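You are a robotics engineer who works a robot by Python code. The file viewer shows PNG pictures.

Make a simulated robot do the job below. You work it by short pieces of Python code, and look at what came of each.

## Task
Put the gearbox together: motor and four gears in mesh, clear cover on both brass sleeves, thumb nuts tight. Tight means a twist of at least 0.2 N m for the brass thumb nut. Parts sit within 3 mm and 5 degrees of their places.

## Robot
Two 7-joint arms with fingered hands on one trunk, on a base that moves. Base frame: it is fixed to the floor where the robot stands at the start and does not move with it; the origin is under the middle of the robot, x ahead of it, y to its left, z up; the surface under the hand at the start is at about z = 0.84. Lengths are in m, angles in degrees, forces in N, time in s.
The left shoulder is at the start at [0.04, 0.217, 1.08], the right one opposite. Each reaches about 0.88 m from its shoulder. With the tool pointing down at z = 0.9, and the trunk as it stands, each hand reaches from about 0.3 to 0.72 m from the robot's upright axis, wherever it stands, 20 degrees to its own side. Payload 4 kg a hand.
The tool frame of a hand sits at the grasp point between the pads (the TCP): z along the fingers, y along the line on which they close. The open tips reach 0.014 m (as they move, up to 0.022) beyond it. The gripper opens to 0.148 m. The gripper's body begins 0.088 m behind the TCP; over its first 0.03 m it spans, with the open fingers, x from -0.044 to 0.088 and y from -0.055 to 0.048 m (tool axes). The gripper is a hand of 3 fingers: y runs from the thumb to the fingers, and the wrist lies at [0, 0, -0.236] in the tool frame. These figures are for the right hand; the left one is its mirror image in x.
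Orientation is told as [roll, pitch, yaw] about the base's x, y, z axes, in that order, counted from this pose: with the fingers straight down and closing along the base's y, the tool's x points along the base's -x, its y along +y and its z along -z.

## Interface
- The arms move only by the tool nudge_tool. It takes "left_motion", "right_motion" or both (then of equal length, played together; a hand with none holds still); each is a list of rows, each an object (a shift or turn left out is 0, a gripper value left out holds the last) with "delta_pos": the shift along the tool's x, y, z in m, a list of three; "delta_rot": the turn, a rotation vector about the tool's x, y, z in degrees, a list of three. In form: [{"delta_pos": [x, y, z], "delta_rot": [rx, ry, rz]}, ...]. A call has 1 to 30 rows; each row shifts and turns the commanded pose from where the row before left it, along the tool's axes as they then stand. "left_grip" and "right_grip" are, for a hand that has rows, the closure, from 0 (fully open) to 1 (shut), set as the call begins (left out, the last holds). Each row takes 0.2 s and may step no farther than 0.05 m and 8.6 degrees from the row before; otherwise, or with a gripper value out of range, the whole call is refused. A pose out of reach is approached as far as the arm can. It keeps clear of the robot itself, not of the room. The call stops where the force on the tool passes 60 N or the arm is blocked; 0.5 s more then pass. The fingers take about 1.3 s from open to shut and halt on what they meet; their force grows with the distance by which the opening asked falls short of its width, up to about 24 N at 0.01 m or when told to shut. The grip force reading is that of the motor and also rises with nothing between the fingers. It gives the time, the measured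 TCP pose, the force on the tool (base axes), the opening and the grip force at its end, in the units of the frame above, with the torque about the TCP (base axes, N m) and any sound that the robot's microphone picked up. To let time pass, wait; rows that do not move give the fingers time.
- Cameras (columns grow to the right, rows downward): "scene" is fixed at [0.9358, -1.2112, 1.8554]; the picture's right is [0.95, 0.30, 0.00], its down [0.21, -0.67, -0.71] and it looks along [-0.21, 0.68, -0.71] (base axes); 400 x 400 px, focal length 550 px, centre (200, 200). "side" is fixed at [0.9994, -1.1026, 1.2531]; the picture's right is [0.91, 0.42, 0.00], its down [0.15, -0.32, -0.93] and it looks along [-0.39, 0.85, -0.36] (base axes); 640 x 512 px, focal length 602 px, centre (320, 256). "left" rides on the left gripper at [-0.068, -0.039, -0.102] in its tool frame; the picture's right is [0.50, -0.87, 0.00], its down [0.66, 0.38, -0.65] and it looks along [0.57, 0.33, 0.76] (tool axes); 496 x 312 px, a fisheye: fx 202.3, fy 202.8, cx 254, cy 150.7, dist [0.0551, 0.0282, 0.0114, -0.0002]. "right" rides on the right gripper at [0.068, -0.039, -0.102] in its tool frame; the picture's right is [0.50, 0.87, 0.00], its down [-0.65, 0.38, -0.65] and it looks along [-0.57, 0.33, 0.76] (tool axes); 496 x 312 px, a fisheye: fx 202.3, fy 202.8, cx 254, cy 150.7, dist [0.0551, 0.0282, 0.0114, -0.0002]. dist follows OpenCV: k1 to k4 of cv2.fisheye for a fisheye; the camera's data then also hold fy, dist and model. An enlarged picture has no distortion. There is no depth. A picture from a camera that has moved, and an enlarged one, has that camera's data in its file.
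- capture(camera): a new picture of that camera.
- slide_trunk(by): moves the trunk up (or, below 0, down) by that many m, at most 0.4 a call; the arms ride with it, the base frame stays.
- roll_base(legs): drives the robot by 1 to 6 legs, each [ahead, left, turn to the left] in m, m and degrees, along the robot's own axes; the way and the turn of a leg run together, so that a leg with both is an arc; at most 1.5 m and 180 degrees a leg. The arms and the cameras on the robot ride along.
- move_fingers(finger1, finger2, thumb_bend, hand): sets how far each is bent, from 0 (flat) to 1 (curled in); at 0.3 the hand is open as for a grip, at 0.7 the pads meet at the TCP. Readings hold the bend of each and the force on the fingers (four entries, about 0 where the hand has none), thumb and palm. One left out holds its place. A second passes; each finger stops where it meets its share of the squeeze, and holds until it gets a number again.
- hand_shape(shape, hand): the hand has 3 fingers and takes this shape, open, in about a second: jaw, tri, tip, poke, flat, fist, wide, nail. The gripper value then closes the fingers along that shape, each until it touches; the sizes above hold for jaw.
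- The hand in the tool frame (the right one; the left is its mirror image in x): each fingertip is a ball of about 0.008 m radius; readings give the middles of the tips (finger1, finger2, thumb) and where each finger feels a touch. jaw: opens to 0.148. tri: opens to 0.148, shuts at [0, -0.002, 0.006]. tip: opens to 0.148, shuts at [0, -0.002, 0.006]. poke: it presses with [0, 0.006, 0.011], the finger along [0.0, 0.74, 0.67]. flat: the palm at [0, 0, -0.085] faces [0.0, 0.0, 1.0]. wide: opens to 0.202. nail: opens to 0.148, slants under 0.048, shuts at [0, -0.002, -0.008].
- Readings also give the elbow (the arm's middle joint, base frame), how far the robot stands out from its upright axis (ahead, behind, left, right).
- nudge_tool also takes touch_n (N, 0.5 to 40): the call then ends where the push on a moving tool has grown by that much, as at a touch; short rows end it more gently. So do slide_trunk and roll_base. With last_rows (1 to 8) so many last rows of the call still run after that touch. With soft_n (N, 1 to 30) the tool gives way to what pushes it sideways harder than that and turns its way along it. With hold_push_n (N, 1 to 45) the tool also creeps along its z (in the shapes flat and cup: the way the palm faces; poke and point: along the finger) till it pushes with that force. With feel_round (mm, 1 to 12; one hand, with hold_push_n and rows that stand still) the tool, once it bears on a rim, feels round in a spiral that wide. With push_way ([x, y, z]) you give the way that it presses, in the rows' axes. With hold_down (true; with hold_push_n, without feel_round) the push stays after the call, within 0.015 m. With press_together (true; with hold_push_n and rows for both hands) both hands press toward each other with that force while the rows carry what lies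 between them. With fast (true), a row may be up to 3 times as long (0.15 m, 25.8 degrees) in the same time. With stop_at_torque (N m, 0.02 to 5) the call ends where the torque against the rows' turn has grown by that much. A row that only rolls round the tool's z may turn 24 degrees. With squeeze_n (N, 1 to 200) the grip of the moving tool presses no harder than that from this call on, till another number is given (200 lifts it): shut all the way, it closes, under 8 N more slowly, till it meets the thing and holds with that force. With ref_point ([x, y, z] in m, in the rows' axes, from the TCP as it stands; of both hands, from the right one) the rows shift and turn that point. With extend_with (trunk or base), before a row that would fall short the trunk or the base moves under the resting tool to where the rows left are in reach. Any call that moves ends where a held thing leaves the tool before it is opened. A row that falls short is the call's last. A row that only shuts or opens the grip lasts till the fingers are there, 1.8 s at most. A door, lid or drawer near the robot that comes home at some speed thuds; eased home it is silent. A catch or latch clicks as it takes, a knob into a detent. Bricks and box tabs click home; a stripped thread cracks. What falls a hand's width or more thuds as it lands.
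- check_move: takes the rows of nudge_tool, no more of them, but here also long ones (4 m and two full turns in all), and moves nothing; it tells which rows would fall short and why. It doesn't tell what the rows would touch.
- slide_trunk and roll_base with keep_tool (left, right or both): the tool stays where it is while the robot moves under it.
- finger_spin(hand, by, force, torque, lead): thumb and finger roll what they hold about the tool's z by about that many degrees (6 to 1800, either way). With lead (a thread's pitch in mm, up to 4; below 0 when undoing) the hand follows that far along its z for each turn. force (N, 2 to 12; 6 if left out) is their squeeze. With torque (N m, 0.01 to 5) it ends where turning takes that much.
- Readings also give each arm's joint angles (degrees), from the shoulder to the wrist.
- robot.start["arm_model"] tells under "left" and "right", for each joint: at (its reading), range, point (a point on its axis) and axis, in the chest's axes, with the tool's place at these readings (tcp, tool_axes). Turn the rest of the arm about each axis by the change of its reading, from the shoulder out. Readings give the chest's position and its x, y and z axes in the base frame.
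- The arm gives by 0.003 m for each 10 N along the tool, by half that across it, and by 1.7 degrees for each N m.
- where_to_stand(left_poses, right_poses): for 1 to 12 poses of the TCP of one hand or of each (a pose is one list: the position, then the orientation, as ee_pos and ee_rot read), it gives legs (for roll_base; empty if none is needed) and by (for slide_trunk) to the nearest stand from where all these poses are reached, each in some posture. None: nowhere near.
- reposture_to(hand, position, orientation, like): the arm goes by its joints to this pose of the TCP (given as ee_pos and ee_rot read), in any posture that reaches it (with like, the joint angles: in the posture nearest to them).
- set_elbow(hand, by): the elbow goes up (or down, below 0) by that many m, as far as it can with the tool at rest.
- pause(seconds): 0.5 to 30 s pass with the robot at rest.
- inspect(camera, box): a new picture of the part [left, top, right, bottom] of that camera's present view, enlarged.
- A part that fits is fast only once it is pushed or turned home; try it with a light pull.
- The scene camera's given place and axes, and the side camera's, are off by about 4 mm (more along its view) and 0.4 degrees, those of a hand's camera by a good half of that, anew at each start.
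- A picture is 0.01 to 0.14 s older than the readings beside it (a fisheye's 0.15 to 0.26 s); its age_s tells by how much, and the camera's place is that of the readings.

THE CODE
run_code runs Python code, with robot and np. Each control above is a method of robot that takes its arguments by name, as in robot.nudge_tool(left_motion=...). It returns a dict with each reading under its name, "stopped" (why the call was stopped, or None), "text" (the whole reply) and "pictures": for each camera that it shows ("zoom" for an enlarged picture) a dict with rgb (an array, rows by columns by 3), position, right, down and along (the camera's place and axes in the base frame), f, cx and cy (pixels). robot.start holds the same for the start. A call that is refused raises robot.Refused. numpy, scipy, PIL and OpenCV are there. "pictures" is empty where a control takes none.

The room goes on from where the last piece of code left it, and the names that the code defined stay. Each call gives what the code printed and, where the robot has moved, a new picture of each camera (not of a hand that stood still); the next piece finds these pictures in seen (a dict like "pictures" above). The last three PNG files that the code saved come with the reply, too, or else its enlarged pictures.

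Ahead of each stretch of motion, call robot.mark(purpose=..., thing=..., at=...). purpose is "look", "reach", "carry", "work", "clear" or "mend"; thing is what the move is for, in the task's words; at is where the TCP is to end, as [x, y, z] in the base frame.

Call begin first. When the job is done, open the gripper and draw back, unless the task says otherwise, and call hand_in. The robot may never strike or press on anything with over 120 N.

Request:
begin()

```text
The code runs in /workdir/runs/start0.
clock: 0.0
left_ee_pos: [0.4232, 0.1601, 1.0759]
left_ee_rot: [0.0, 0.1, 0.0]
left_contact_force: [0.7, 0.3, 0.0]
left_moment: [0.0, -0.05, -0.01]
left_width: 0.1479
left_finger_force: 0.1
left_shape: jaw
left_bend: [0.3, 0.3, 0.3]
left_finger forces: [0.1, 0.0, 0.1, 0.1, 0.0, 0.0]
left_fingertips: [[-0.0703, 0.0405, 0.0063], [0.0709, 0.041, 0.0059], [0.0005, -0.0817, 0.0059]]
left_joint angles: [120.1, 36.1, -87.8, 104.4, -107.1, 128.5, -64.1]
left_elbow: [0.3103, 0.4098, 1.2373]
right_ee_pos: [0.4058, -0.2013, 1.038]
right_ee_rot: [0.0, 0.0, -0.1]
right_contact_force: [-0.7, 1.0, -0.3]
right_moment: [0.02, 0.0, 0.0]
right_width: 0.1479
right_finger_force: 0.0
right_shape: jaw
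right_bend: [0.3, 0.3, 0.3]
right_finger forces: [0.1, 0.1, 0.1, 0.0, 0.1, 0.0]
right_fingertips: [[0.071, 0.0407, 0.0064], [-0.0712, 0.0413, 0.0057], [0.0004, -0.0823, 0.0063]]
right_joint angles: [108.7, 43.4, -76.0, 113.2, -119.1, 138.9, 112.3]
right_elbow: [0.3065, -0.4472, 1.1769]
trunk travel left (down, up): [-0.25, 0.256]
robot x, y, heading: [0.0012, -0.0024, 0.2]
stands out: [0.518, 0.276, 0.471, 0.517]
chest position: [0.004, -0.0014, 1.0791]
chest axes: [[1.0, 0.0, -0.0043], [0.0, 1.0, 0.0002], [0.0043, -0.0002, 1.0]]
at 0 s; pictures: scene, right, left, side
```

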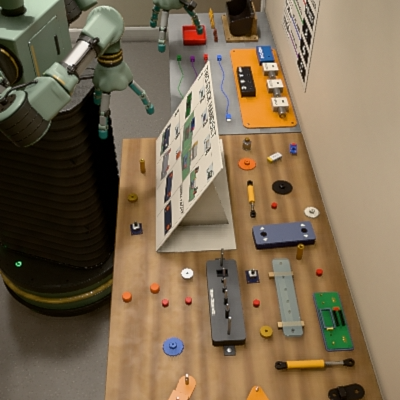

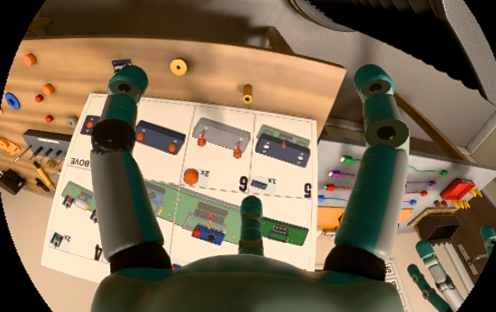

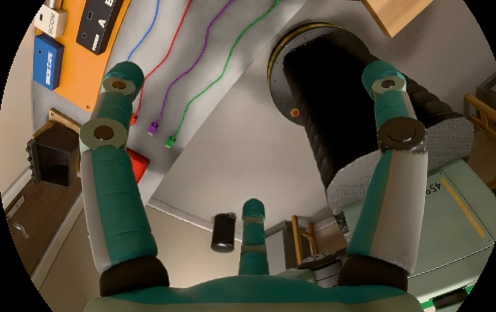

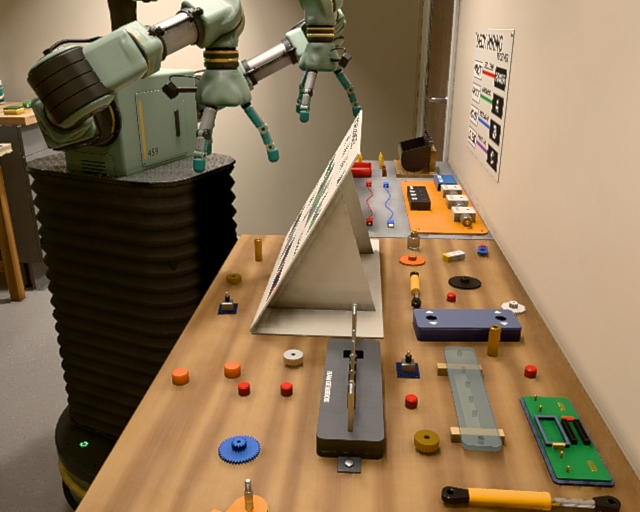

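```python
import numpy as np, json
from PIL import Image
print(robot.start.keys())
print(robot.start['text'] if 'text' in robot.start else '')
for k,v in robot.start['pictures'].items():
    print(k, {a:(b if a!='rgb' else b.shape) for a,b in v.items()})
print(robot.start['arm_model'])
r=robot.inspect(camera='right', box=[40,80,330,280])
print(r['pictures']['zoom']['rgb'].shape)
```

```text
dict_keys(['stopped', 'text', 'clock', 'left_ee_pos', 'left_ee_rot', 'left_contact_force', 'left_moment', 'left_width', 'left_finger_force', 'left_shape', 'left_bend', 'left_finger forces', 'left_fingertips', 'left_joint angles', 'left_elbow', 'right_ee_pos', 'right_ee_rot', 'right_contact_force', 'right_moment', 'right_width', 'right_finger_force', 'right_shape', 'right_bend', 'right_finger forces', 'right_fingertips', 'right_joint angles', 'right_elbow', 'trunk travel left (down, up)', 'robot x, y, heading', 'stands out', 'chest position', 'chest axes', 'pictures', 'arm_model'])
clock: 0.0
left_ee_pos: [0.4232, 0.1601, 1.0759]
left_ee_rot: [0.0, 0.1, 0.0]
left_contact_force: [0.7, 0.3, 0.0]
left_moment: [0.0, -0.05, -0.01]
left_width: 0.1479
left_finger_force: 0.1
left_shape: jaw
left_bend: [0.3, 0.3, 0.3]
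left_finger forces: [0.1, 0.0, 0.1, 0.1, 0.0, 0.0]
left_fingertips: [[-0.0703, 0.0405, 0.0063], [0.0709, 0.041, 0.0059], [0.0005, -0.0817, 0.0059]]
left_joint angles: [120.1, 36.1, -87.8, 104.4, -107.1, 128.5, -64.1]
left_elbow: [0.3103, 0.4098, 1.2373]
right_ee_pos: [0.4058, -0.2013, 1.038]
right_ee_rot: [0.0, 0.0, -0.1]
right_contact_force: [-0.7, 1.0, -0.3]
right_moment: [0.02, 0.0, 0.0]
right_width: 0.1479
right_finger_force: 0.0
right_shape: jaw
right_bend: [0.3, 0.3, 0.3]
right_finger forces: [0.1, 0.1, 0.1, 0.0, 0.1, 0.0]
right_fingertips: [[0.071, 0.0407, 0.0064], [-0.0712, 0.0413, 0.0057], [0.0004, -0.0823, 0.0063]]
right_joint angles: [108.7, 43.4, -76.0, 113.2, -119.1, 138.9, 112.3]
right_elbow: [0.3065, -0.4472, 1.1769]
trunk travel left (down, up): [-0.25, 0.256]
robot x, y, heading: [0.0012, -0.0024, 0.2]
stands out: [0.518, 0.276, 0.471, 0.517]
chest position: [0.004, -0.0014, 1.0791]
chest axes: [[1.0, 0.0, -0.0043], [0.0, 1.0, 0.0002], [0.0043, -0.0002, 1.0]]
scene {'position': array([ 0.9358, -1.2112,  1.8554]), 'right': array([0.9535, 0.3013, 0.    ]), 'down': array([ 0.2126, -0.6727, -0.7087]), 'along': array([-0.2136,  0.6758, -0.7055]), 'f': 549.5, 'cx': 200.0, 'cy': 200.0, 'age_s': 0.031, 'rgb': (400, 400, 3)}
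right {'position': array([ 0.3368, -0.2417,  1.1434]), 'right': array([-0.5003,  0.8659,  0.0016]), 'down': array([0.6556, 0.3776, 0.6539]), 'along': array([ 0.5656,  0.3282, -0.7565]), 'f': 202.3, 'cx': 254.0, 'cy': 150.7, 'fy': 202.8, 'dist': array([ 0.0551,  0.0282,  0.0114, -0.0002]), 'model': 'fisheye', 'age_s': 0.182, 'rgb': (312, 496, 3)}
left {'position': array([0.4914, 0.1239, 1.1764]), 'right': array([-0.4994, -0.8664, -0.001 ]), 'down': array([-0.6561,  0.3774,  0.6535]), 'along': array([-0.5657,  0.3269, -0.7569]), 'f': 202.3, 'cx': 254.0, 'cy': 150.7, 'fy': 202.8, 'dist': array([ 0.0551,  0.0282,  0.0114, -0.0002]), 'model': 'fisheye', 'age_s': 0.224, 'rgb': (312, 496, 3)}
side {'position': array([ 0.9994, -1.1026,  1.2531]), 'right': array([0.9094, 0.416 , 0.    ]), 'down': array([ 0.1479, -0.3234, -0.9346]), 'along': array([-0.3888,  0.8499, -0.3556]), 'f': 602.0, 'cx': 320.0, 'cy': 256.0, 'age_s': 0.051, 'rgb': (512, 640, 3)}
{'left': {'at': [120.14, 36.13, -87.83, 104.38, -107.14, 128.51, -64.05], 'range': [[-66.0, 170.0], [-23.0, 147.0], [-147.0, 147.0], [2.0, 144.0], [-164.0, 164.0], [-164.0, 164.0], [-172.0, 172.0]], 'point': [[0.0354, 0.1467, 0.0009], [0.0354, 0.2168, 0.0009], [0.1117, 0.2814, 0.0457], [0.3046, 0.4079, 0.16], [0.3553, 0.3366, 0.1939], [0.4121, 0.1612, 0.2352], [0.4125, 0.1612, 0.1802]], 'axis': [[0.0, -1.0, 0.0002], [-0.5058, 0.0002, 0.8626], [-0.6968, -0.5897, -0.4084], [0.5247, -0.0308, -0.8507], [-0.3008, 0.9282, -0.2191], [0.3746, 0.7789, 0.5029], [-0.0075, 0.0001, 1.0]], 'slides': [False, False, False, False, False, False, False], 'tcp': [0.4138, 0.1612, -0.0004], 'tool_axes': [[-1.0, -0.0007, -0.0075], [-0.0007, 1.0, -0.0001], [0.0075, -0.0001, -1.0]]}, 'right': {'at': [108.72, 43.44, -75.97, 113.25, -119.1, 138.88, 112.29], 'range':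 [[-66.0, 170.0], [-23.0, 147.0], [-147.0, 147.0], [2.0, 144.0], [-164.0, 164.0], [-164.0, 164.0], [-172.0, 172.0]], 'point': [[0.0354, -0.1462, 0.001], [0.0354, -0.2163, 0.001], [0.1106, -0.2916, 0.0269], [0.3028, -0.4462, 0.1006], [0.3493, -0.3752, 0.1406], [0.3939, -0.2017, 0.2004], [0.3944, -0.2017, 0.1454]], 'axis': [[0.0, -1.0, 0.0002], [0.3249, -0.0002, -0.9457], [0.6867, -0.6875, 0.2361], [-0.4729, -0.1758, 0.8634], [0.2363, 0.9187, 0.3165], [-0.3249, 0.8011, -0.5026], [0.0074, 0.0, -1.0]], 'slides': [False, False, False, False, False, False, False], 'tcp': [0.3957, -0.2017, -0.0353], 'tool_axes': [[-1.0, -0.0002, -0.0074], [-0.0003, 1.0, 0.0], [0.0074, 0.0, -1.0]]}}
(496, 496, 3)
at 0 s; pictures: 002_zoom.png
```

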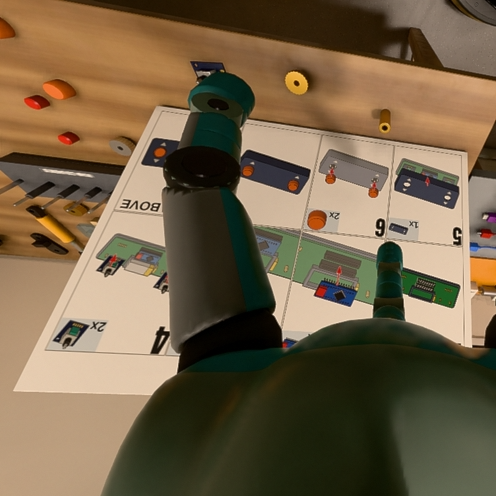

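```python
def zoom(cam, box, name=None, scale=1):
    r=robot.inspect(camera=cam, box=box)
    p=r['pictures']['zoom']
    if name:
        im=Image.fromarray(p['rgb'])
        if scale!=1: im=im.resize((int(im.width*scale),int(im.height*scale)),Image.LANCZOS)
        im.save(name)
    return p
a=zoom('scene',[100,120,260,280],'a.png',2)
b=zoom('scene',[220,120,380,280],'b.png',2)
c=zoom('scene',[100,240,260,400],'c.png',2)
print({k:v for k,v in a.items() if k!='rgb'}, a['rgb'].shape)
```

```text
{'position': array([ 0.9358, -1.2112,  1.8554]), 'right': array([0.9535, 0.3013, 0.    ]), 'down': array([ 0.2126, -0.6727, -0.7087]), 'along': array([-0.2136,  0.6758, -0.7055]), 'f': 1373.7, 'cx': 250.0, 'cy': 200.0, 'age_s': 0.031} (400, 400, 3)
at 0 s; pictures: a.png, b.png, c.png
```

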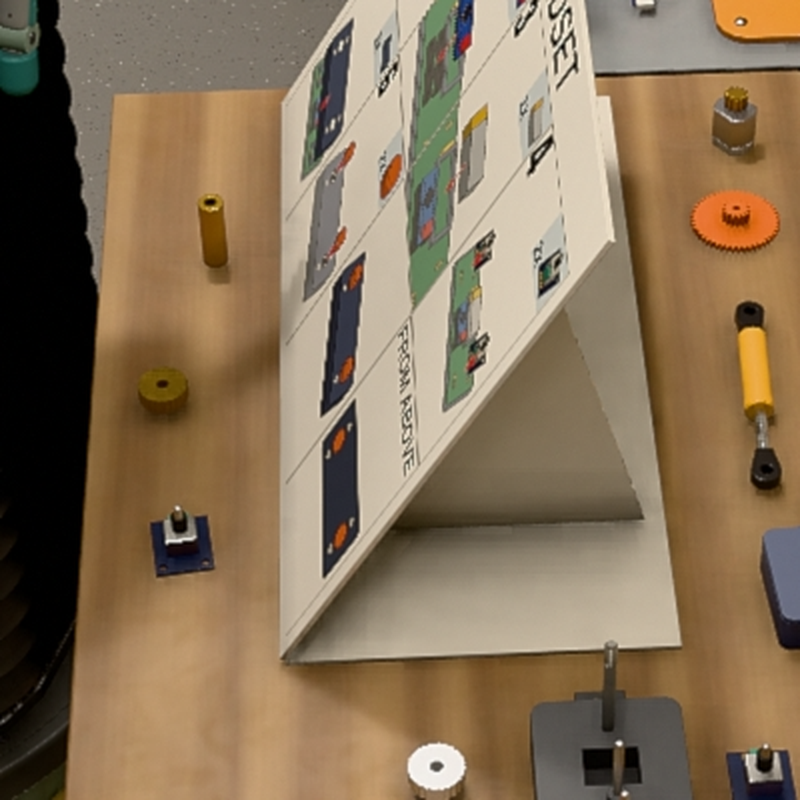

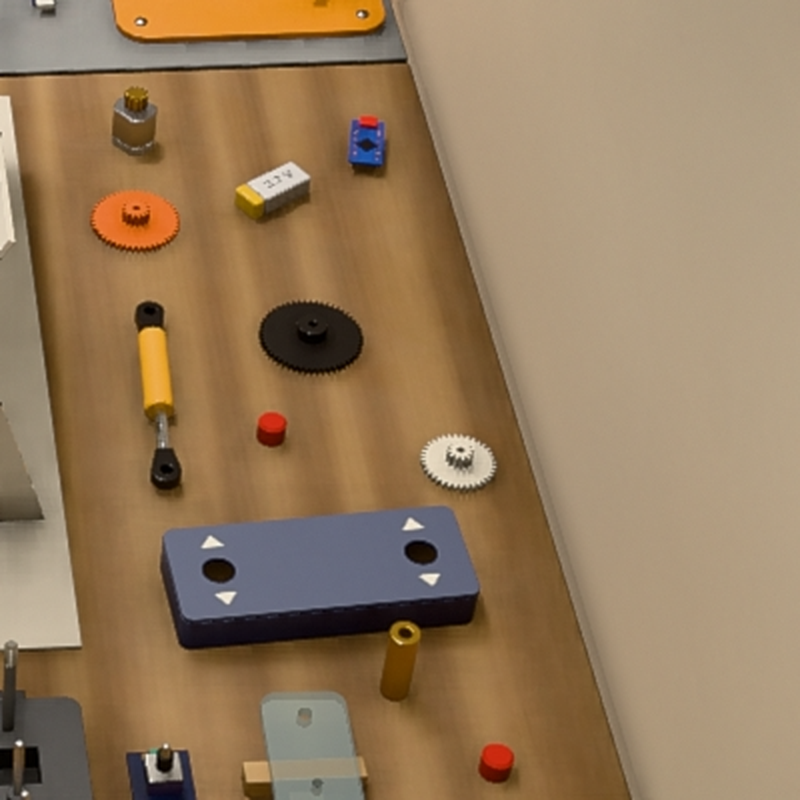

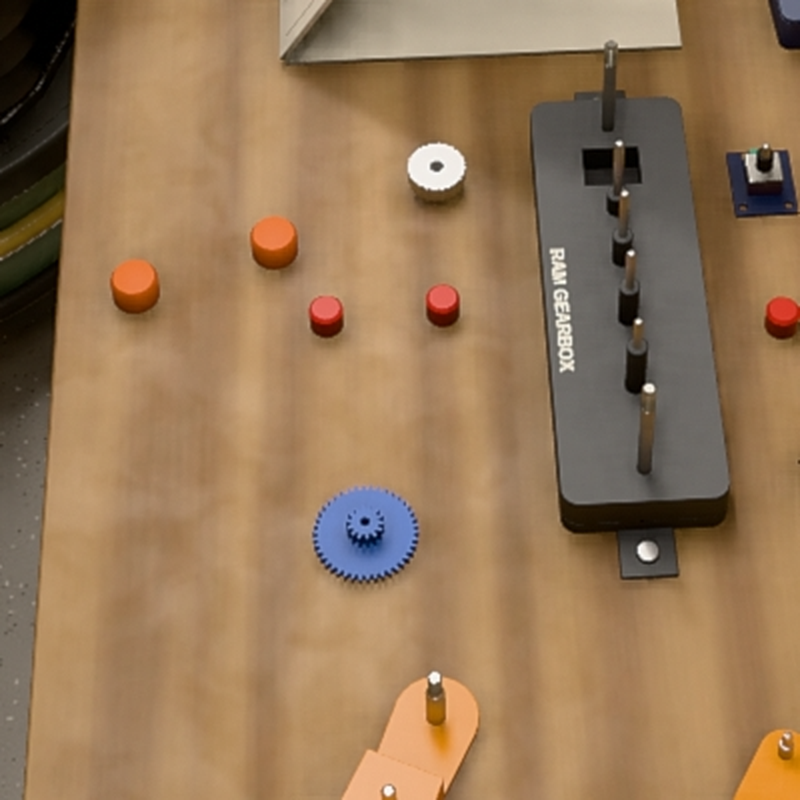

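```python
d=zoom('scene',[220,240,380,400],'a.png',2)
e=zoom('side',[380,210,560,390],'b.png',1.5)
f=zoom('side',[380,312,640,512],'c.png',1.5)
```

```text
at 0 s; pictures: a.png, b.png, c.png
```

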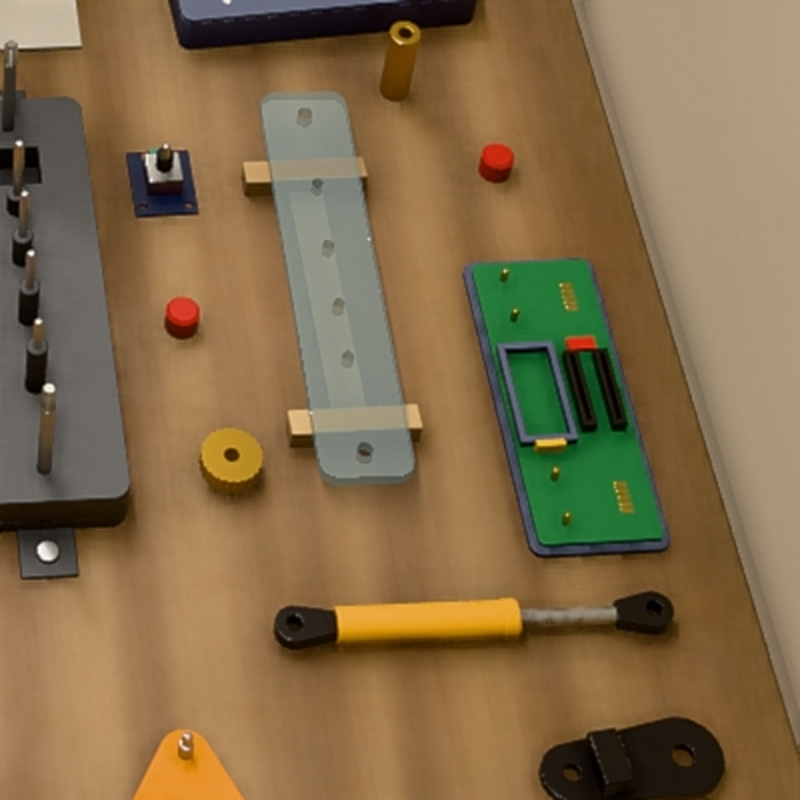

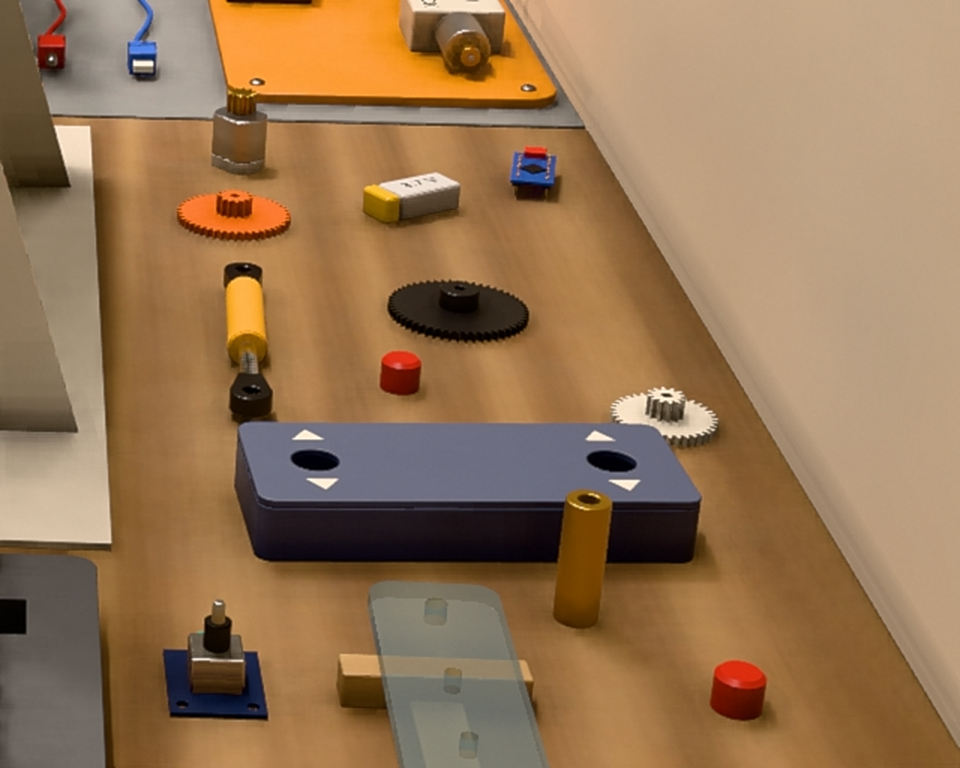

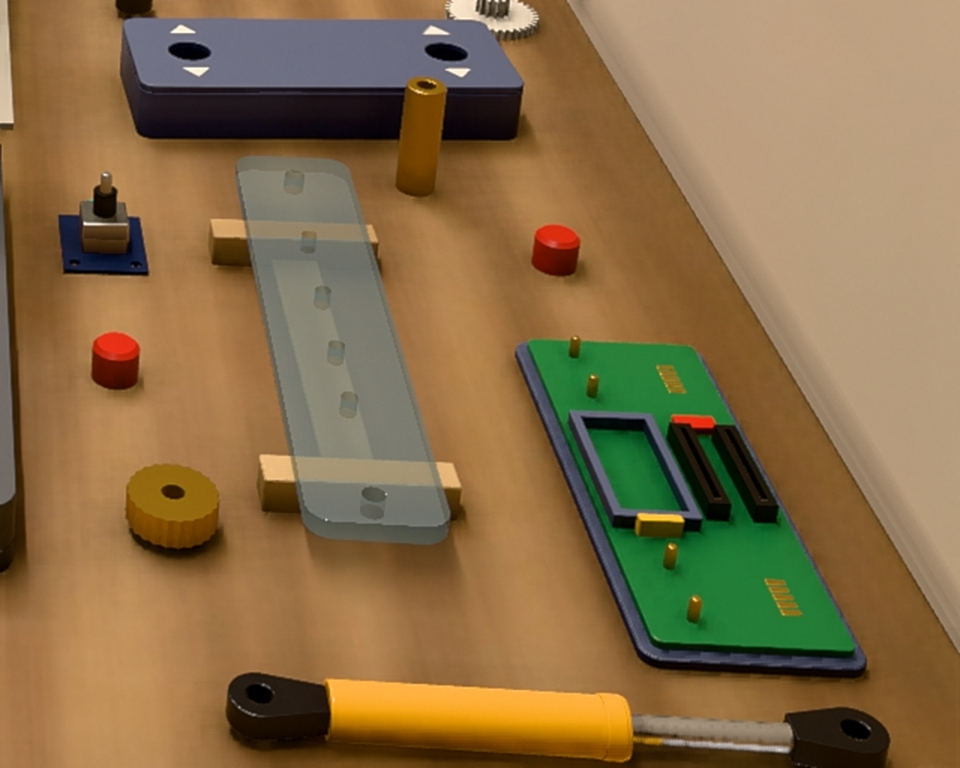

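```python
e=zoom('side',[270,290,450,480],'a.png',1.6)
f=zoom('side',[190,220,310,340],'b.png',1.5)
g=zoom('side',[190,330,330,480],'c.png',1.5)
```

```text
at 0 s; pictures: a.png, b.png, c.png
```

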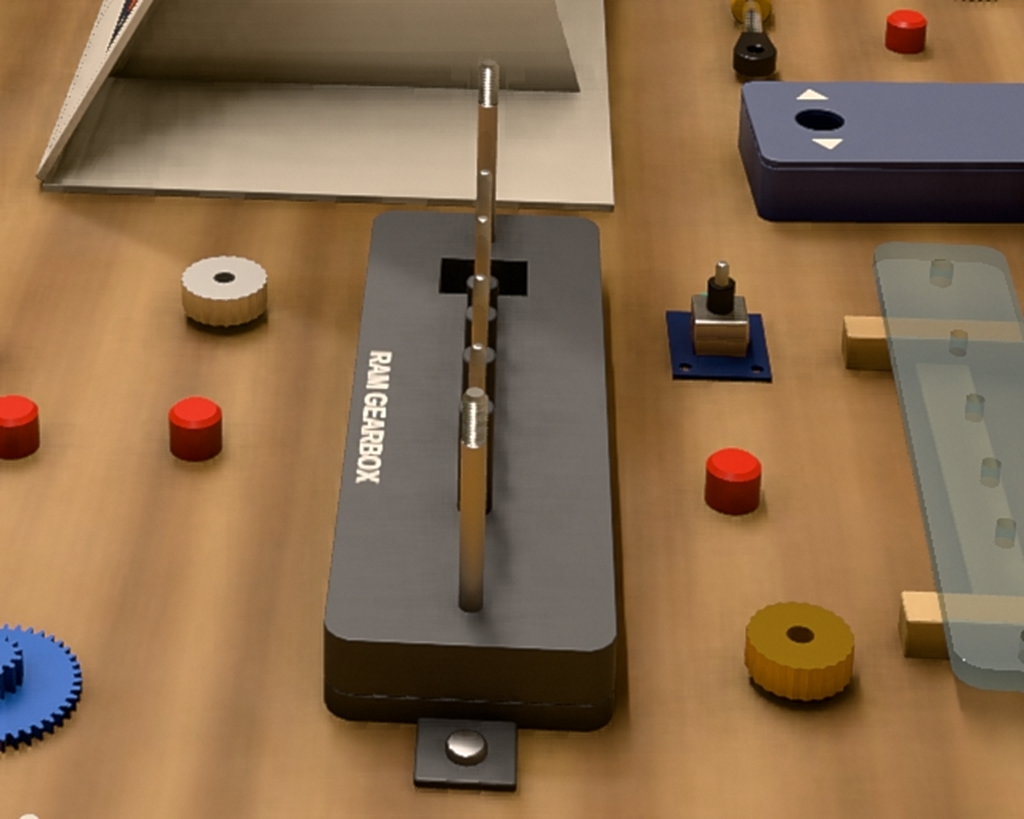

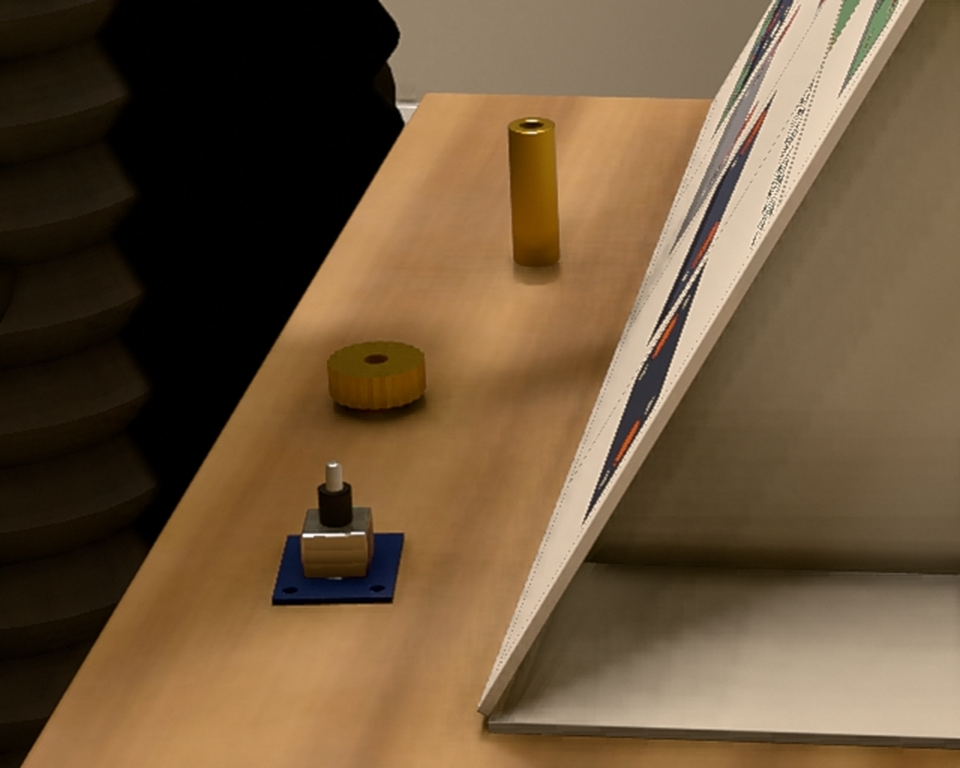

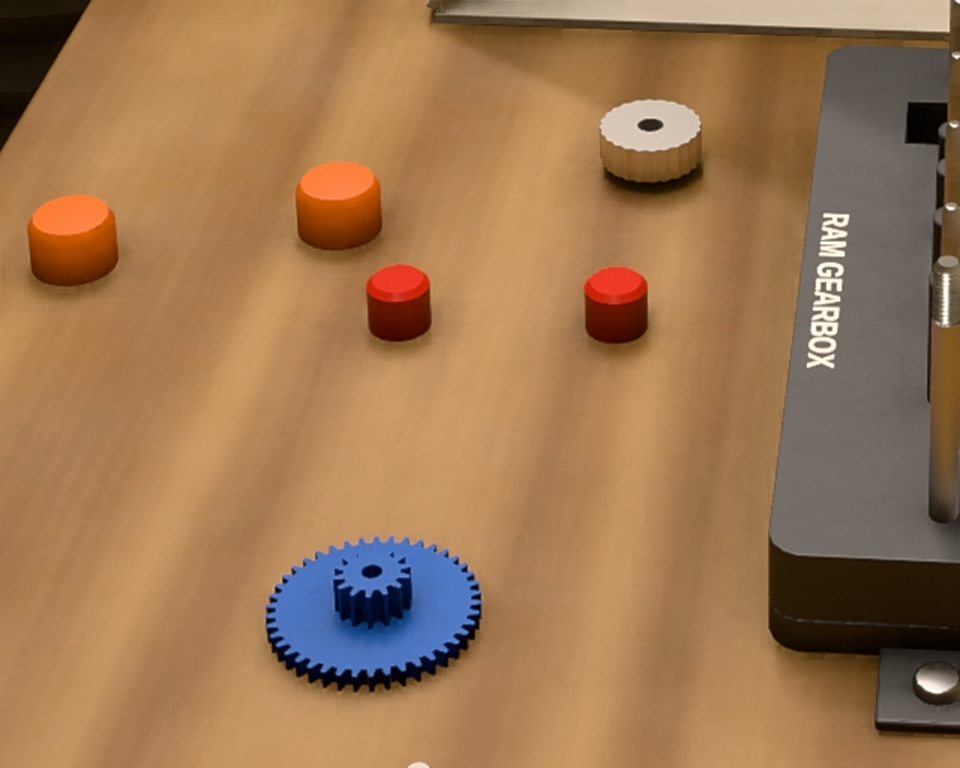

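```python
import cv2
from scipy.spatial.transform import Rotation as Rot
def ray(p,u,v):
    if p.get('model')=='fisheye':
        K=np.array([[p['f'],0,p['cx']],[0,p['fy'],p['cy']],[0,0,1.]])
        x=(u-p['cx'])/p['f']; y=(v-p['cy'])/p['fy']
        td=np.hypot(x,y); th=td
        k=p['dist']
        for _ in range(30):
            f_=th*(1+k[0]*th**2+k[1]*th**4+k[2]*th**6+k[3]*th**8)-td
            df=1+3*k[0]*th**2+5*k[1]*th**4+7*k[2]*th**6+9*k[3]*th**8
            th-=f_/df
        s=np.sin(th)/max(td,1e-12)
        d=x*s*p['right']+y*s*p['down']+np.cos(th)*p['along']
    else:
        d=(u-p['cx'])/p['f']*p['right']+(v-p['cy'])/p.get('fy',p['f'])*p['down']+p['along']
    return np.array(p['position']), d/np.linalg.norm(d)
def proj(p,X):
    d=np.asarray(X,float)-p['position']
    x,y,z=d@p['right'],d@p['down'],d@p['along']
    if p.get('model')=='fisheye':
        r=np.hypot(x,y); th=np.arctan2(r,z); k=p['dist']
        td=th*(1+k[0]*th**2+k[1]*th**4+k[2]*th**6+k[3]*th**8)
        return np.stack([p['cx']+p['f']*td*x/r, p['cy']+p['fy']*td*y/r],-1)
    return np.stack([p['cx']+p['f']*x/z, p['cy']+p.get('fy',p['f'])*y/z],-1)
def onz(p,u,v,z):
    o,d=ray(p,u,v); return o+d*(z-o[2])/d[2]
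def tri(rays):
    A=np.zeros((3,3)); b=np.zeros(3)
    for o,d in rays:
        M=np.eye(3)-np.outer(d,d); A+=M; b+=M@o
    X=np.linalg.solve(A,b)
    return X,[np.linalg.norm(np.cross(X-o,d)) for o,d in rays]
SC=robot.start['pictures']['scene']; SD=robot.start['pictures']['side']
def sc(box,u,v,size=800): 
    s=(box[2]-box[0])/size
    return ray(SC,box[0]+u*s,box[1]+v*s)
def sd(box,u,v,w):
    s=(box[2]-box[0])/w
    return ray(SD,box[0]+u*s,box[1]+v*s)
A=[100,120,260,280];B=[220,120,380,280];C=[100,240,260,400];D=[220,240,380,400]
np.set_printoptions(precision=4,suppress=True)
pts={'sleeve1top':[sc(A,211,202),ray(SD,258.5,240)],
'nut1':[sc(A,163,384),ray(SD,234,276)],
'motor top':[sc(B,137,93),ray(SD,415,231.5)],
'orange':[sc(B,136,208),ray(SD,412.5,256)],
'black':[sc(B,312,324),ray(SD,465,278)],
'white':[sc(B,460,451),ray(SD,513,303)],
'sleeve2top':[sc(B,405,632),ray(SD,495.5,327)],
'blue':[sc(C,365,521),ray(SD,239,441.5)],
'nut2':[sc(D,232,455),ray(SD,427,436)],
'wnut':[sc(C,437,166),ray(SD,293.5,354.5)],
'studfar':[sc(C,611,45),ray(SD,355,305)],
'studnear':[sc(C,649,388),ray(SD,352.5,381)],
'screw':[sc(C,648,551),ray(SD,350,462)],
}
for k,v in pts.items():
    X,e=tri(v); print(k,X,np.round(e,4))
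```

```text
sleeve1top [ 0.4441 -0.1729  0.8756] [0.0017 0.0017]
nut1 [ 0.4601 -0.2868  0.8479] [0.0014 0.0014]
motor top [0.695  0.0106 0.8717] [0.0031 0.0031]
orange [ 0.7124 -0.058   0.846 ] [0.0023 0.0023]
black [ 0.8252 -0.1205  0.8446] [0.0022 0.0022]
white [ 0.9161 -0.1923  0.8455] [0.0019 0.0019]
sleeve2top [ 0.9115 -0.3473  0.8756] [0.0019 0.0019]
blue [ 0.7037 -0.6618  0.8444] [0. 0.]
nut2 [ 0.8817 -0.5747  0.8474] [0.0009 0.0009]
wnut [ 0.6749 -0.4797  0.8459] [0.0007 0.0007]
studfar [ 0.7464 -0.444   0.9173] [0.0013 0.0013]
studnear [ 0.8092 -0.61    0.9163] [0.0011 0.0011]
screw [ 0.8186 -0.6355  0.8375] [0.0008 0.0008]
at 0 s; pictures: none, as the robot has not moved
```

```python
def ortho(ps,x0,x1,y0,y1,z,res=0.001,grid=0.1):
    # picture: up = +x, left = +y
    xs=np.arange(x1,x0,-res); ys=np.arange(y1,y0,-res)
    X,Y=np.meshgrid(xs,ys,indexing='ij')
    P=np.stack([X,Y,np.full_like(X,z)],-1)
    out=np.zeros(X.shape+(3,),np.uint8)
    for p in ps:
        uv=proj(p,P).astype(np.float32)
        h,w=p['rgb'].shape[:2]
        im=cv2.remap(p['rgb'],uv[...,0]-0.5,uv[...,1]-0.5,cv2.INTER_CUBIC)
        m=(uv[...,0]>1)&(uv[...,0]<w-1)&(uv[...,1]>1)&(uv[...,1]<h-1)&((P-p['position'])@p['along']>0)
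        out[m]=im[m]
    if grid:
        for x in np.arange(np.ceil(x0/grid)*grid,x1,grid):
            r=int(round((x1-x)/res)); cv2.line(out,(0,r),(out.shape[1],r),(0,255,255),1); cv2.putText(out,'%.3f'%x,(2,r-2),0,0.4,(255,255,0),1)
        for y in np.arange(np.ceil(y0/grid)*grid,y1,grid):
            c=int(round((y1-y)/res)); cv2.line(out,(c,0),(c,out.shape[0]),(0,255,255),1); cv2.putText(out,'%.3f'%y,(c+2,12),0,0.4,(255,255,0),1)
    return out
ps=[SC]+[zoom('scene',b) for b in (A,B,C,D)]
Image.fromarray(ortho(ps,-0.1,1.2,-1.0,0.4,0.836,0.00125)).save('a.png')
```

```text
at 0 s; pictures: a.png
```

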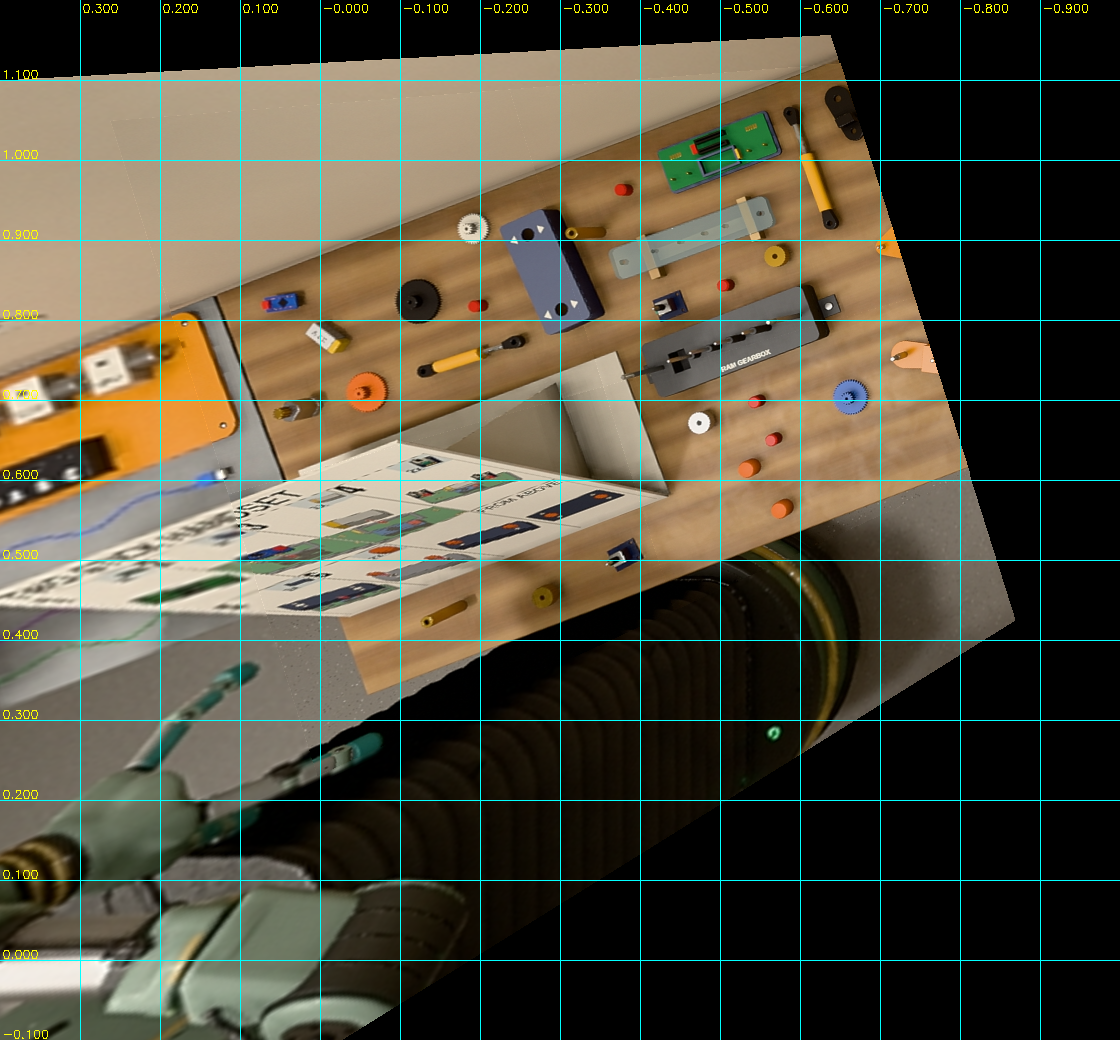

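```python
a=zoom('scene',[140,0,340,200],'a.png',2.5)
b=zoom('side',[300,20,560,228],'b.png',1.625)
c=zoom('side',[20,0,340,256],'c.png',1.5)
```

```text
at 0 s; pictures: a.png, b.png, c.png
```

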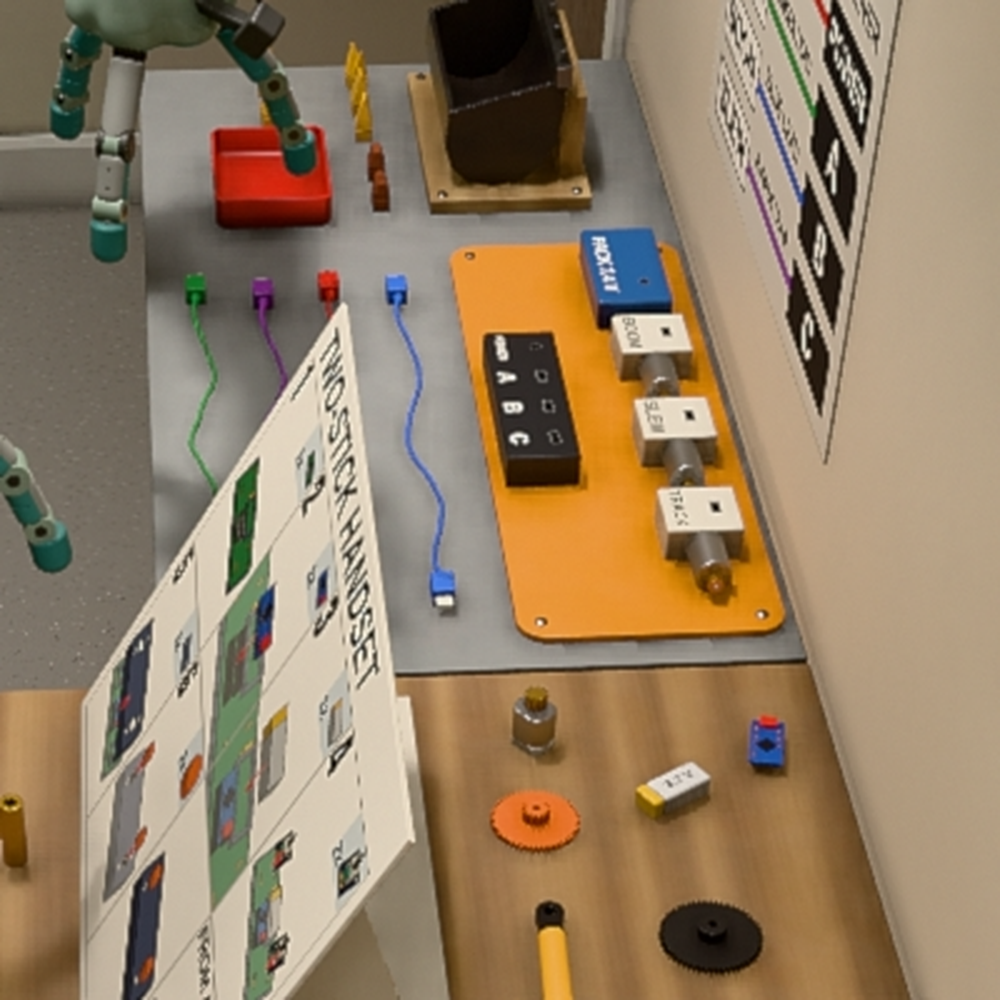

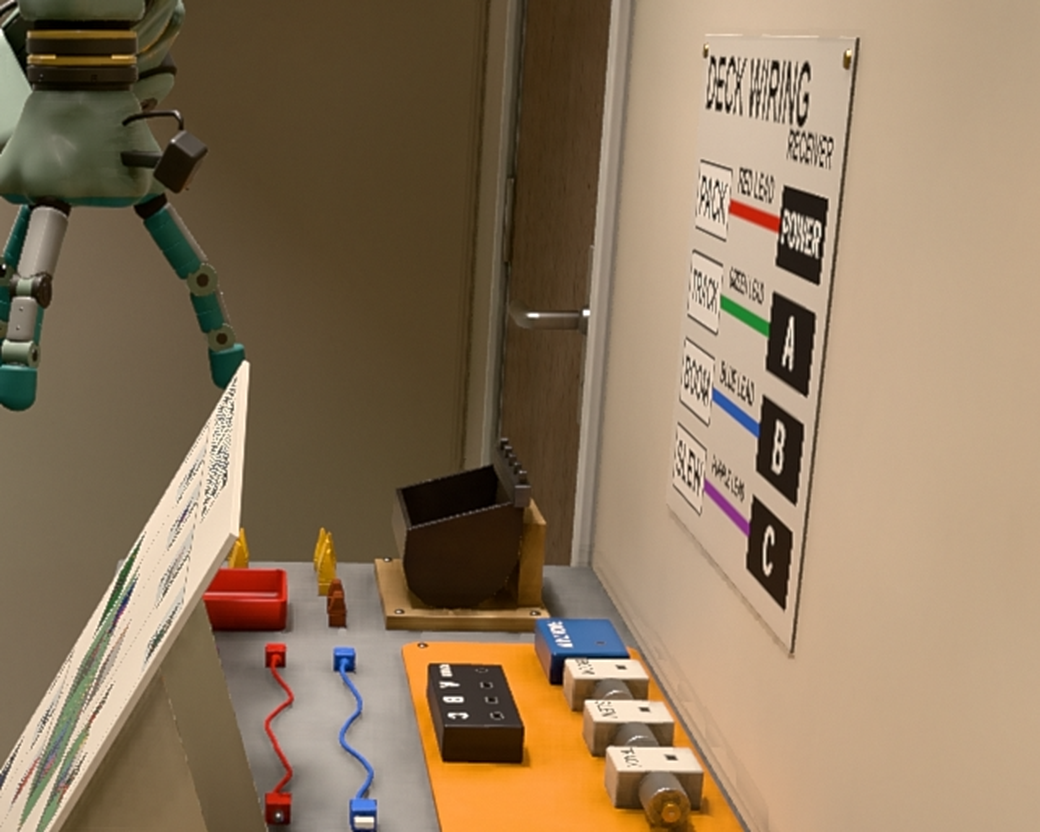

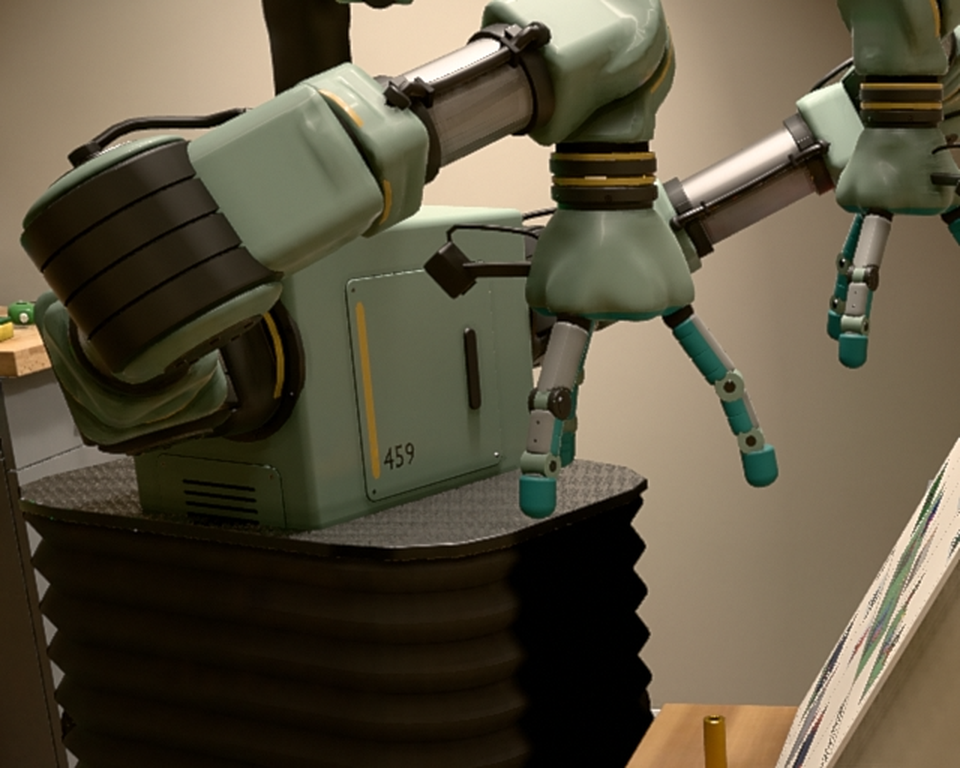

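```python
TH=np.radians(20.7)
U=np.array([np.cos(TH),np.sin(TH),0]);V=np.array([-np.sin(TH),np.cos(TH),0]);Z=np.array([0,0,1.])
def T(X): X=np.asarray(X); return np.array([X@U,X@V,X[2]])
def W(u,v,z): return u*U+v*V+z*Z
def zr(p,u,v,s): return ray(p,u/s,v/s)
print(a['rgb'].shape,b['rgb'].shape,c['rgb'].shape)
for k,rs in {'board far top':[zr(a,344,304,2.5),zr(b,246,363,1.625)],
 'board near top':[zr(a,413,840,2.5),zr(b,237,535,1.625)],
 'poster corner':[zr(a,825,462,2.5),zr(b,793,655,1.625)],
 'screw':[zr(a,577,191,2.5),zr(b,520,613,1.625)],
 'finger2 R':[zr(a,50,550,2.5),zr(c,762,470,1.5)],
 'finger1 L':[zr(a,298,155,2.5),zr(b,228,370,1.625)],
 'board base near front':[sc(A,283,660),ray(SD,251,332)],
 'board base near back':[sc(A,680,646),ray(SD,383,338)],
 }.items():
    X,e=tri(rs); print(k,X,T(X),np.round(e,4))
print(T(robot.start['right_ee_pos']),T(robot.start['left_ee_pos']))
```

```text
(400, 400, 3) (512, 640, 3) (512, 640, 3)
board far top [0.5761 0.0104 1.1012] [ 0.5426 -0.1939  1.1012] [0.0022 0.0022]
board near top [ 0.7248 -0.3845  1.1011] [ 0.5421 -0.6159  1.1011] [0.0013 0.0013]
poster corner [0.8216 0.1821 0.9435] [ 0.833  -0.1201  0.9435] [0.0035 0.0035]
screw [0.5706 0.6159 0.8511] [0.7514 0.3744 0.8511] [0.0014 0.0014]
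finger2 R [ 0.4695 -0.1504  1.0324] [ 0.386  -0.3066  1.0324] [0.0022 0.0022]
finger1 L [0.4871 0.2146 1.0688] [0.5315 0.0286 1.0688] [0.0031 0.0031]
board base near front [ 0.5823 -0.4351  0.8373] [ 0.3909 -0.6129  0.8373] [0.001 0.001]
board base near back [ 0.7614 -0.3672  0.8346] [ 0.5825 -0.6126  0.8346] [0.0011 0.0011]
[ 0.3084 -0.3317  1.038 ] [0.4525 0.0002 1.0759]
at 0 s; pictures: none, as the robot has not moved
```

```python
a=zoom('right',[200,0,496,200],'a.png',2)
b=zoom('left',[240,0,496,260],'b.png',2)
c=zoom('scene',[0,0,200,400],'c.png',2.4)
```

```text
at 0 s; pictures: a.png, b.png, c.png
```

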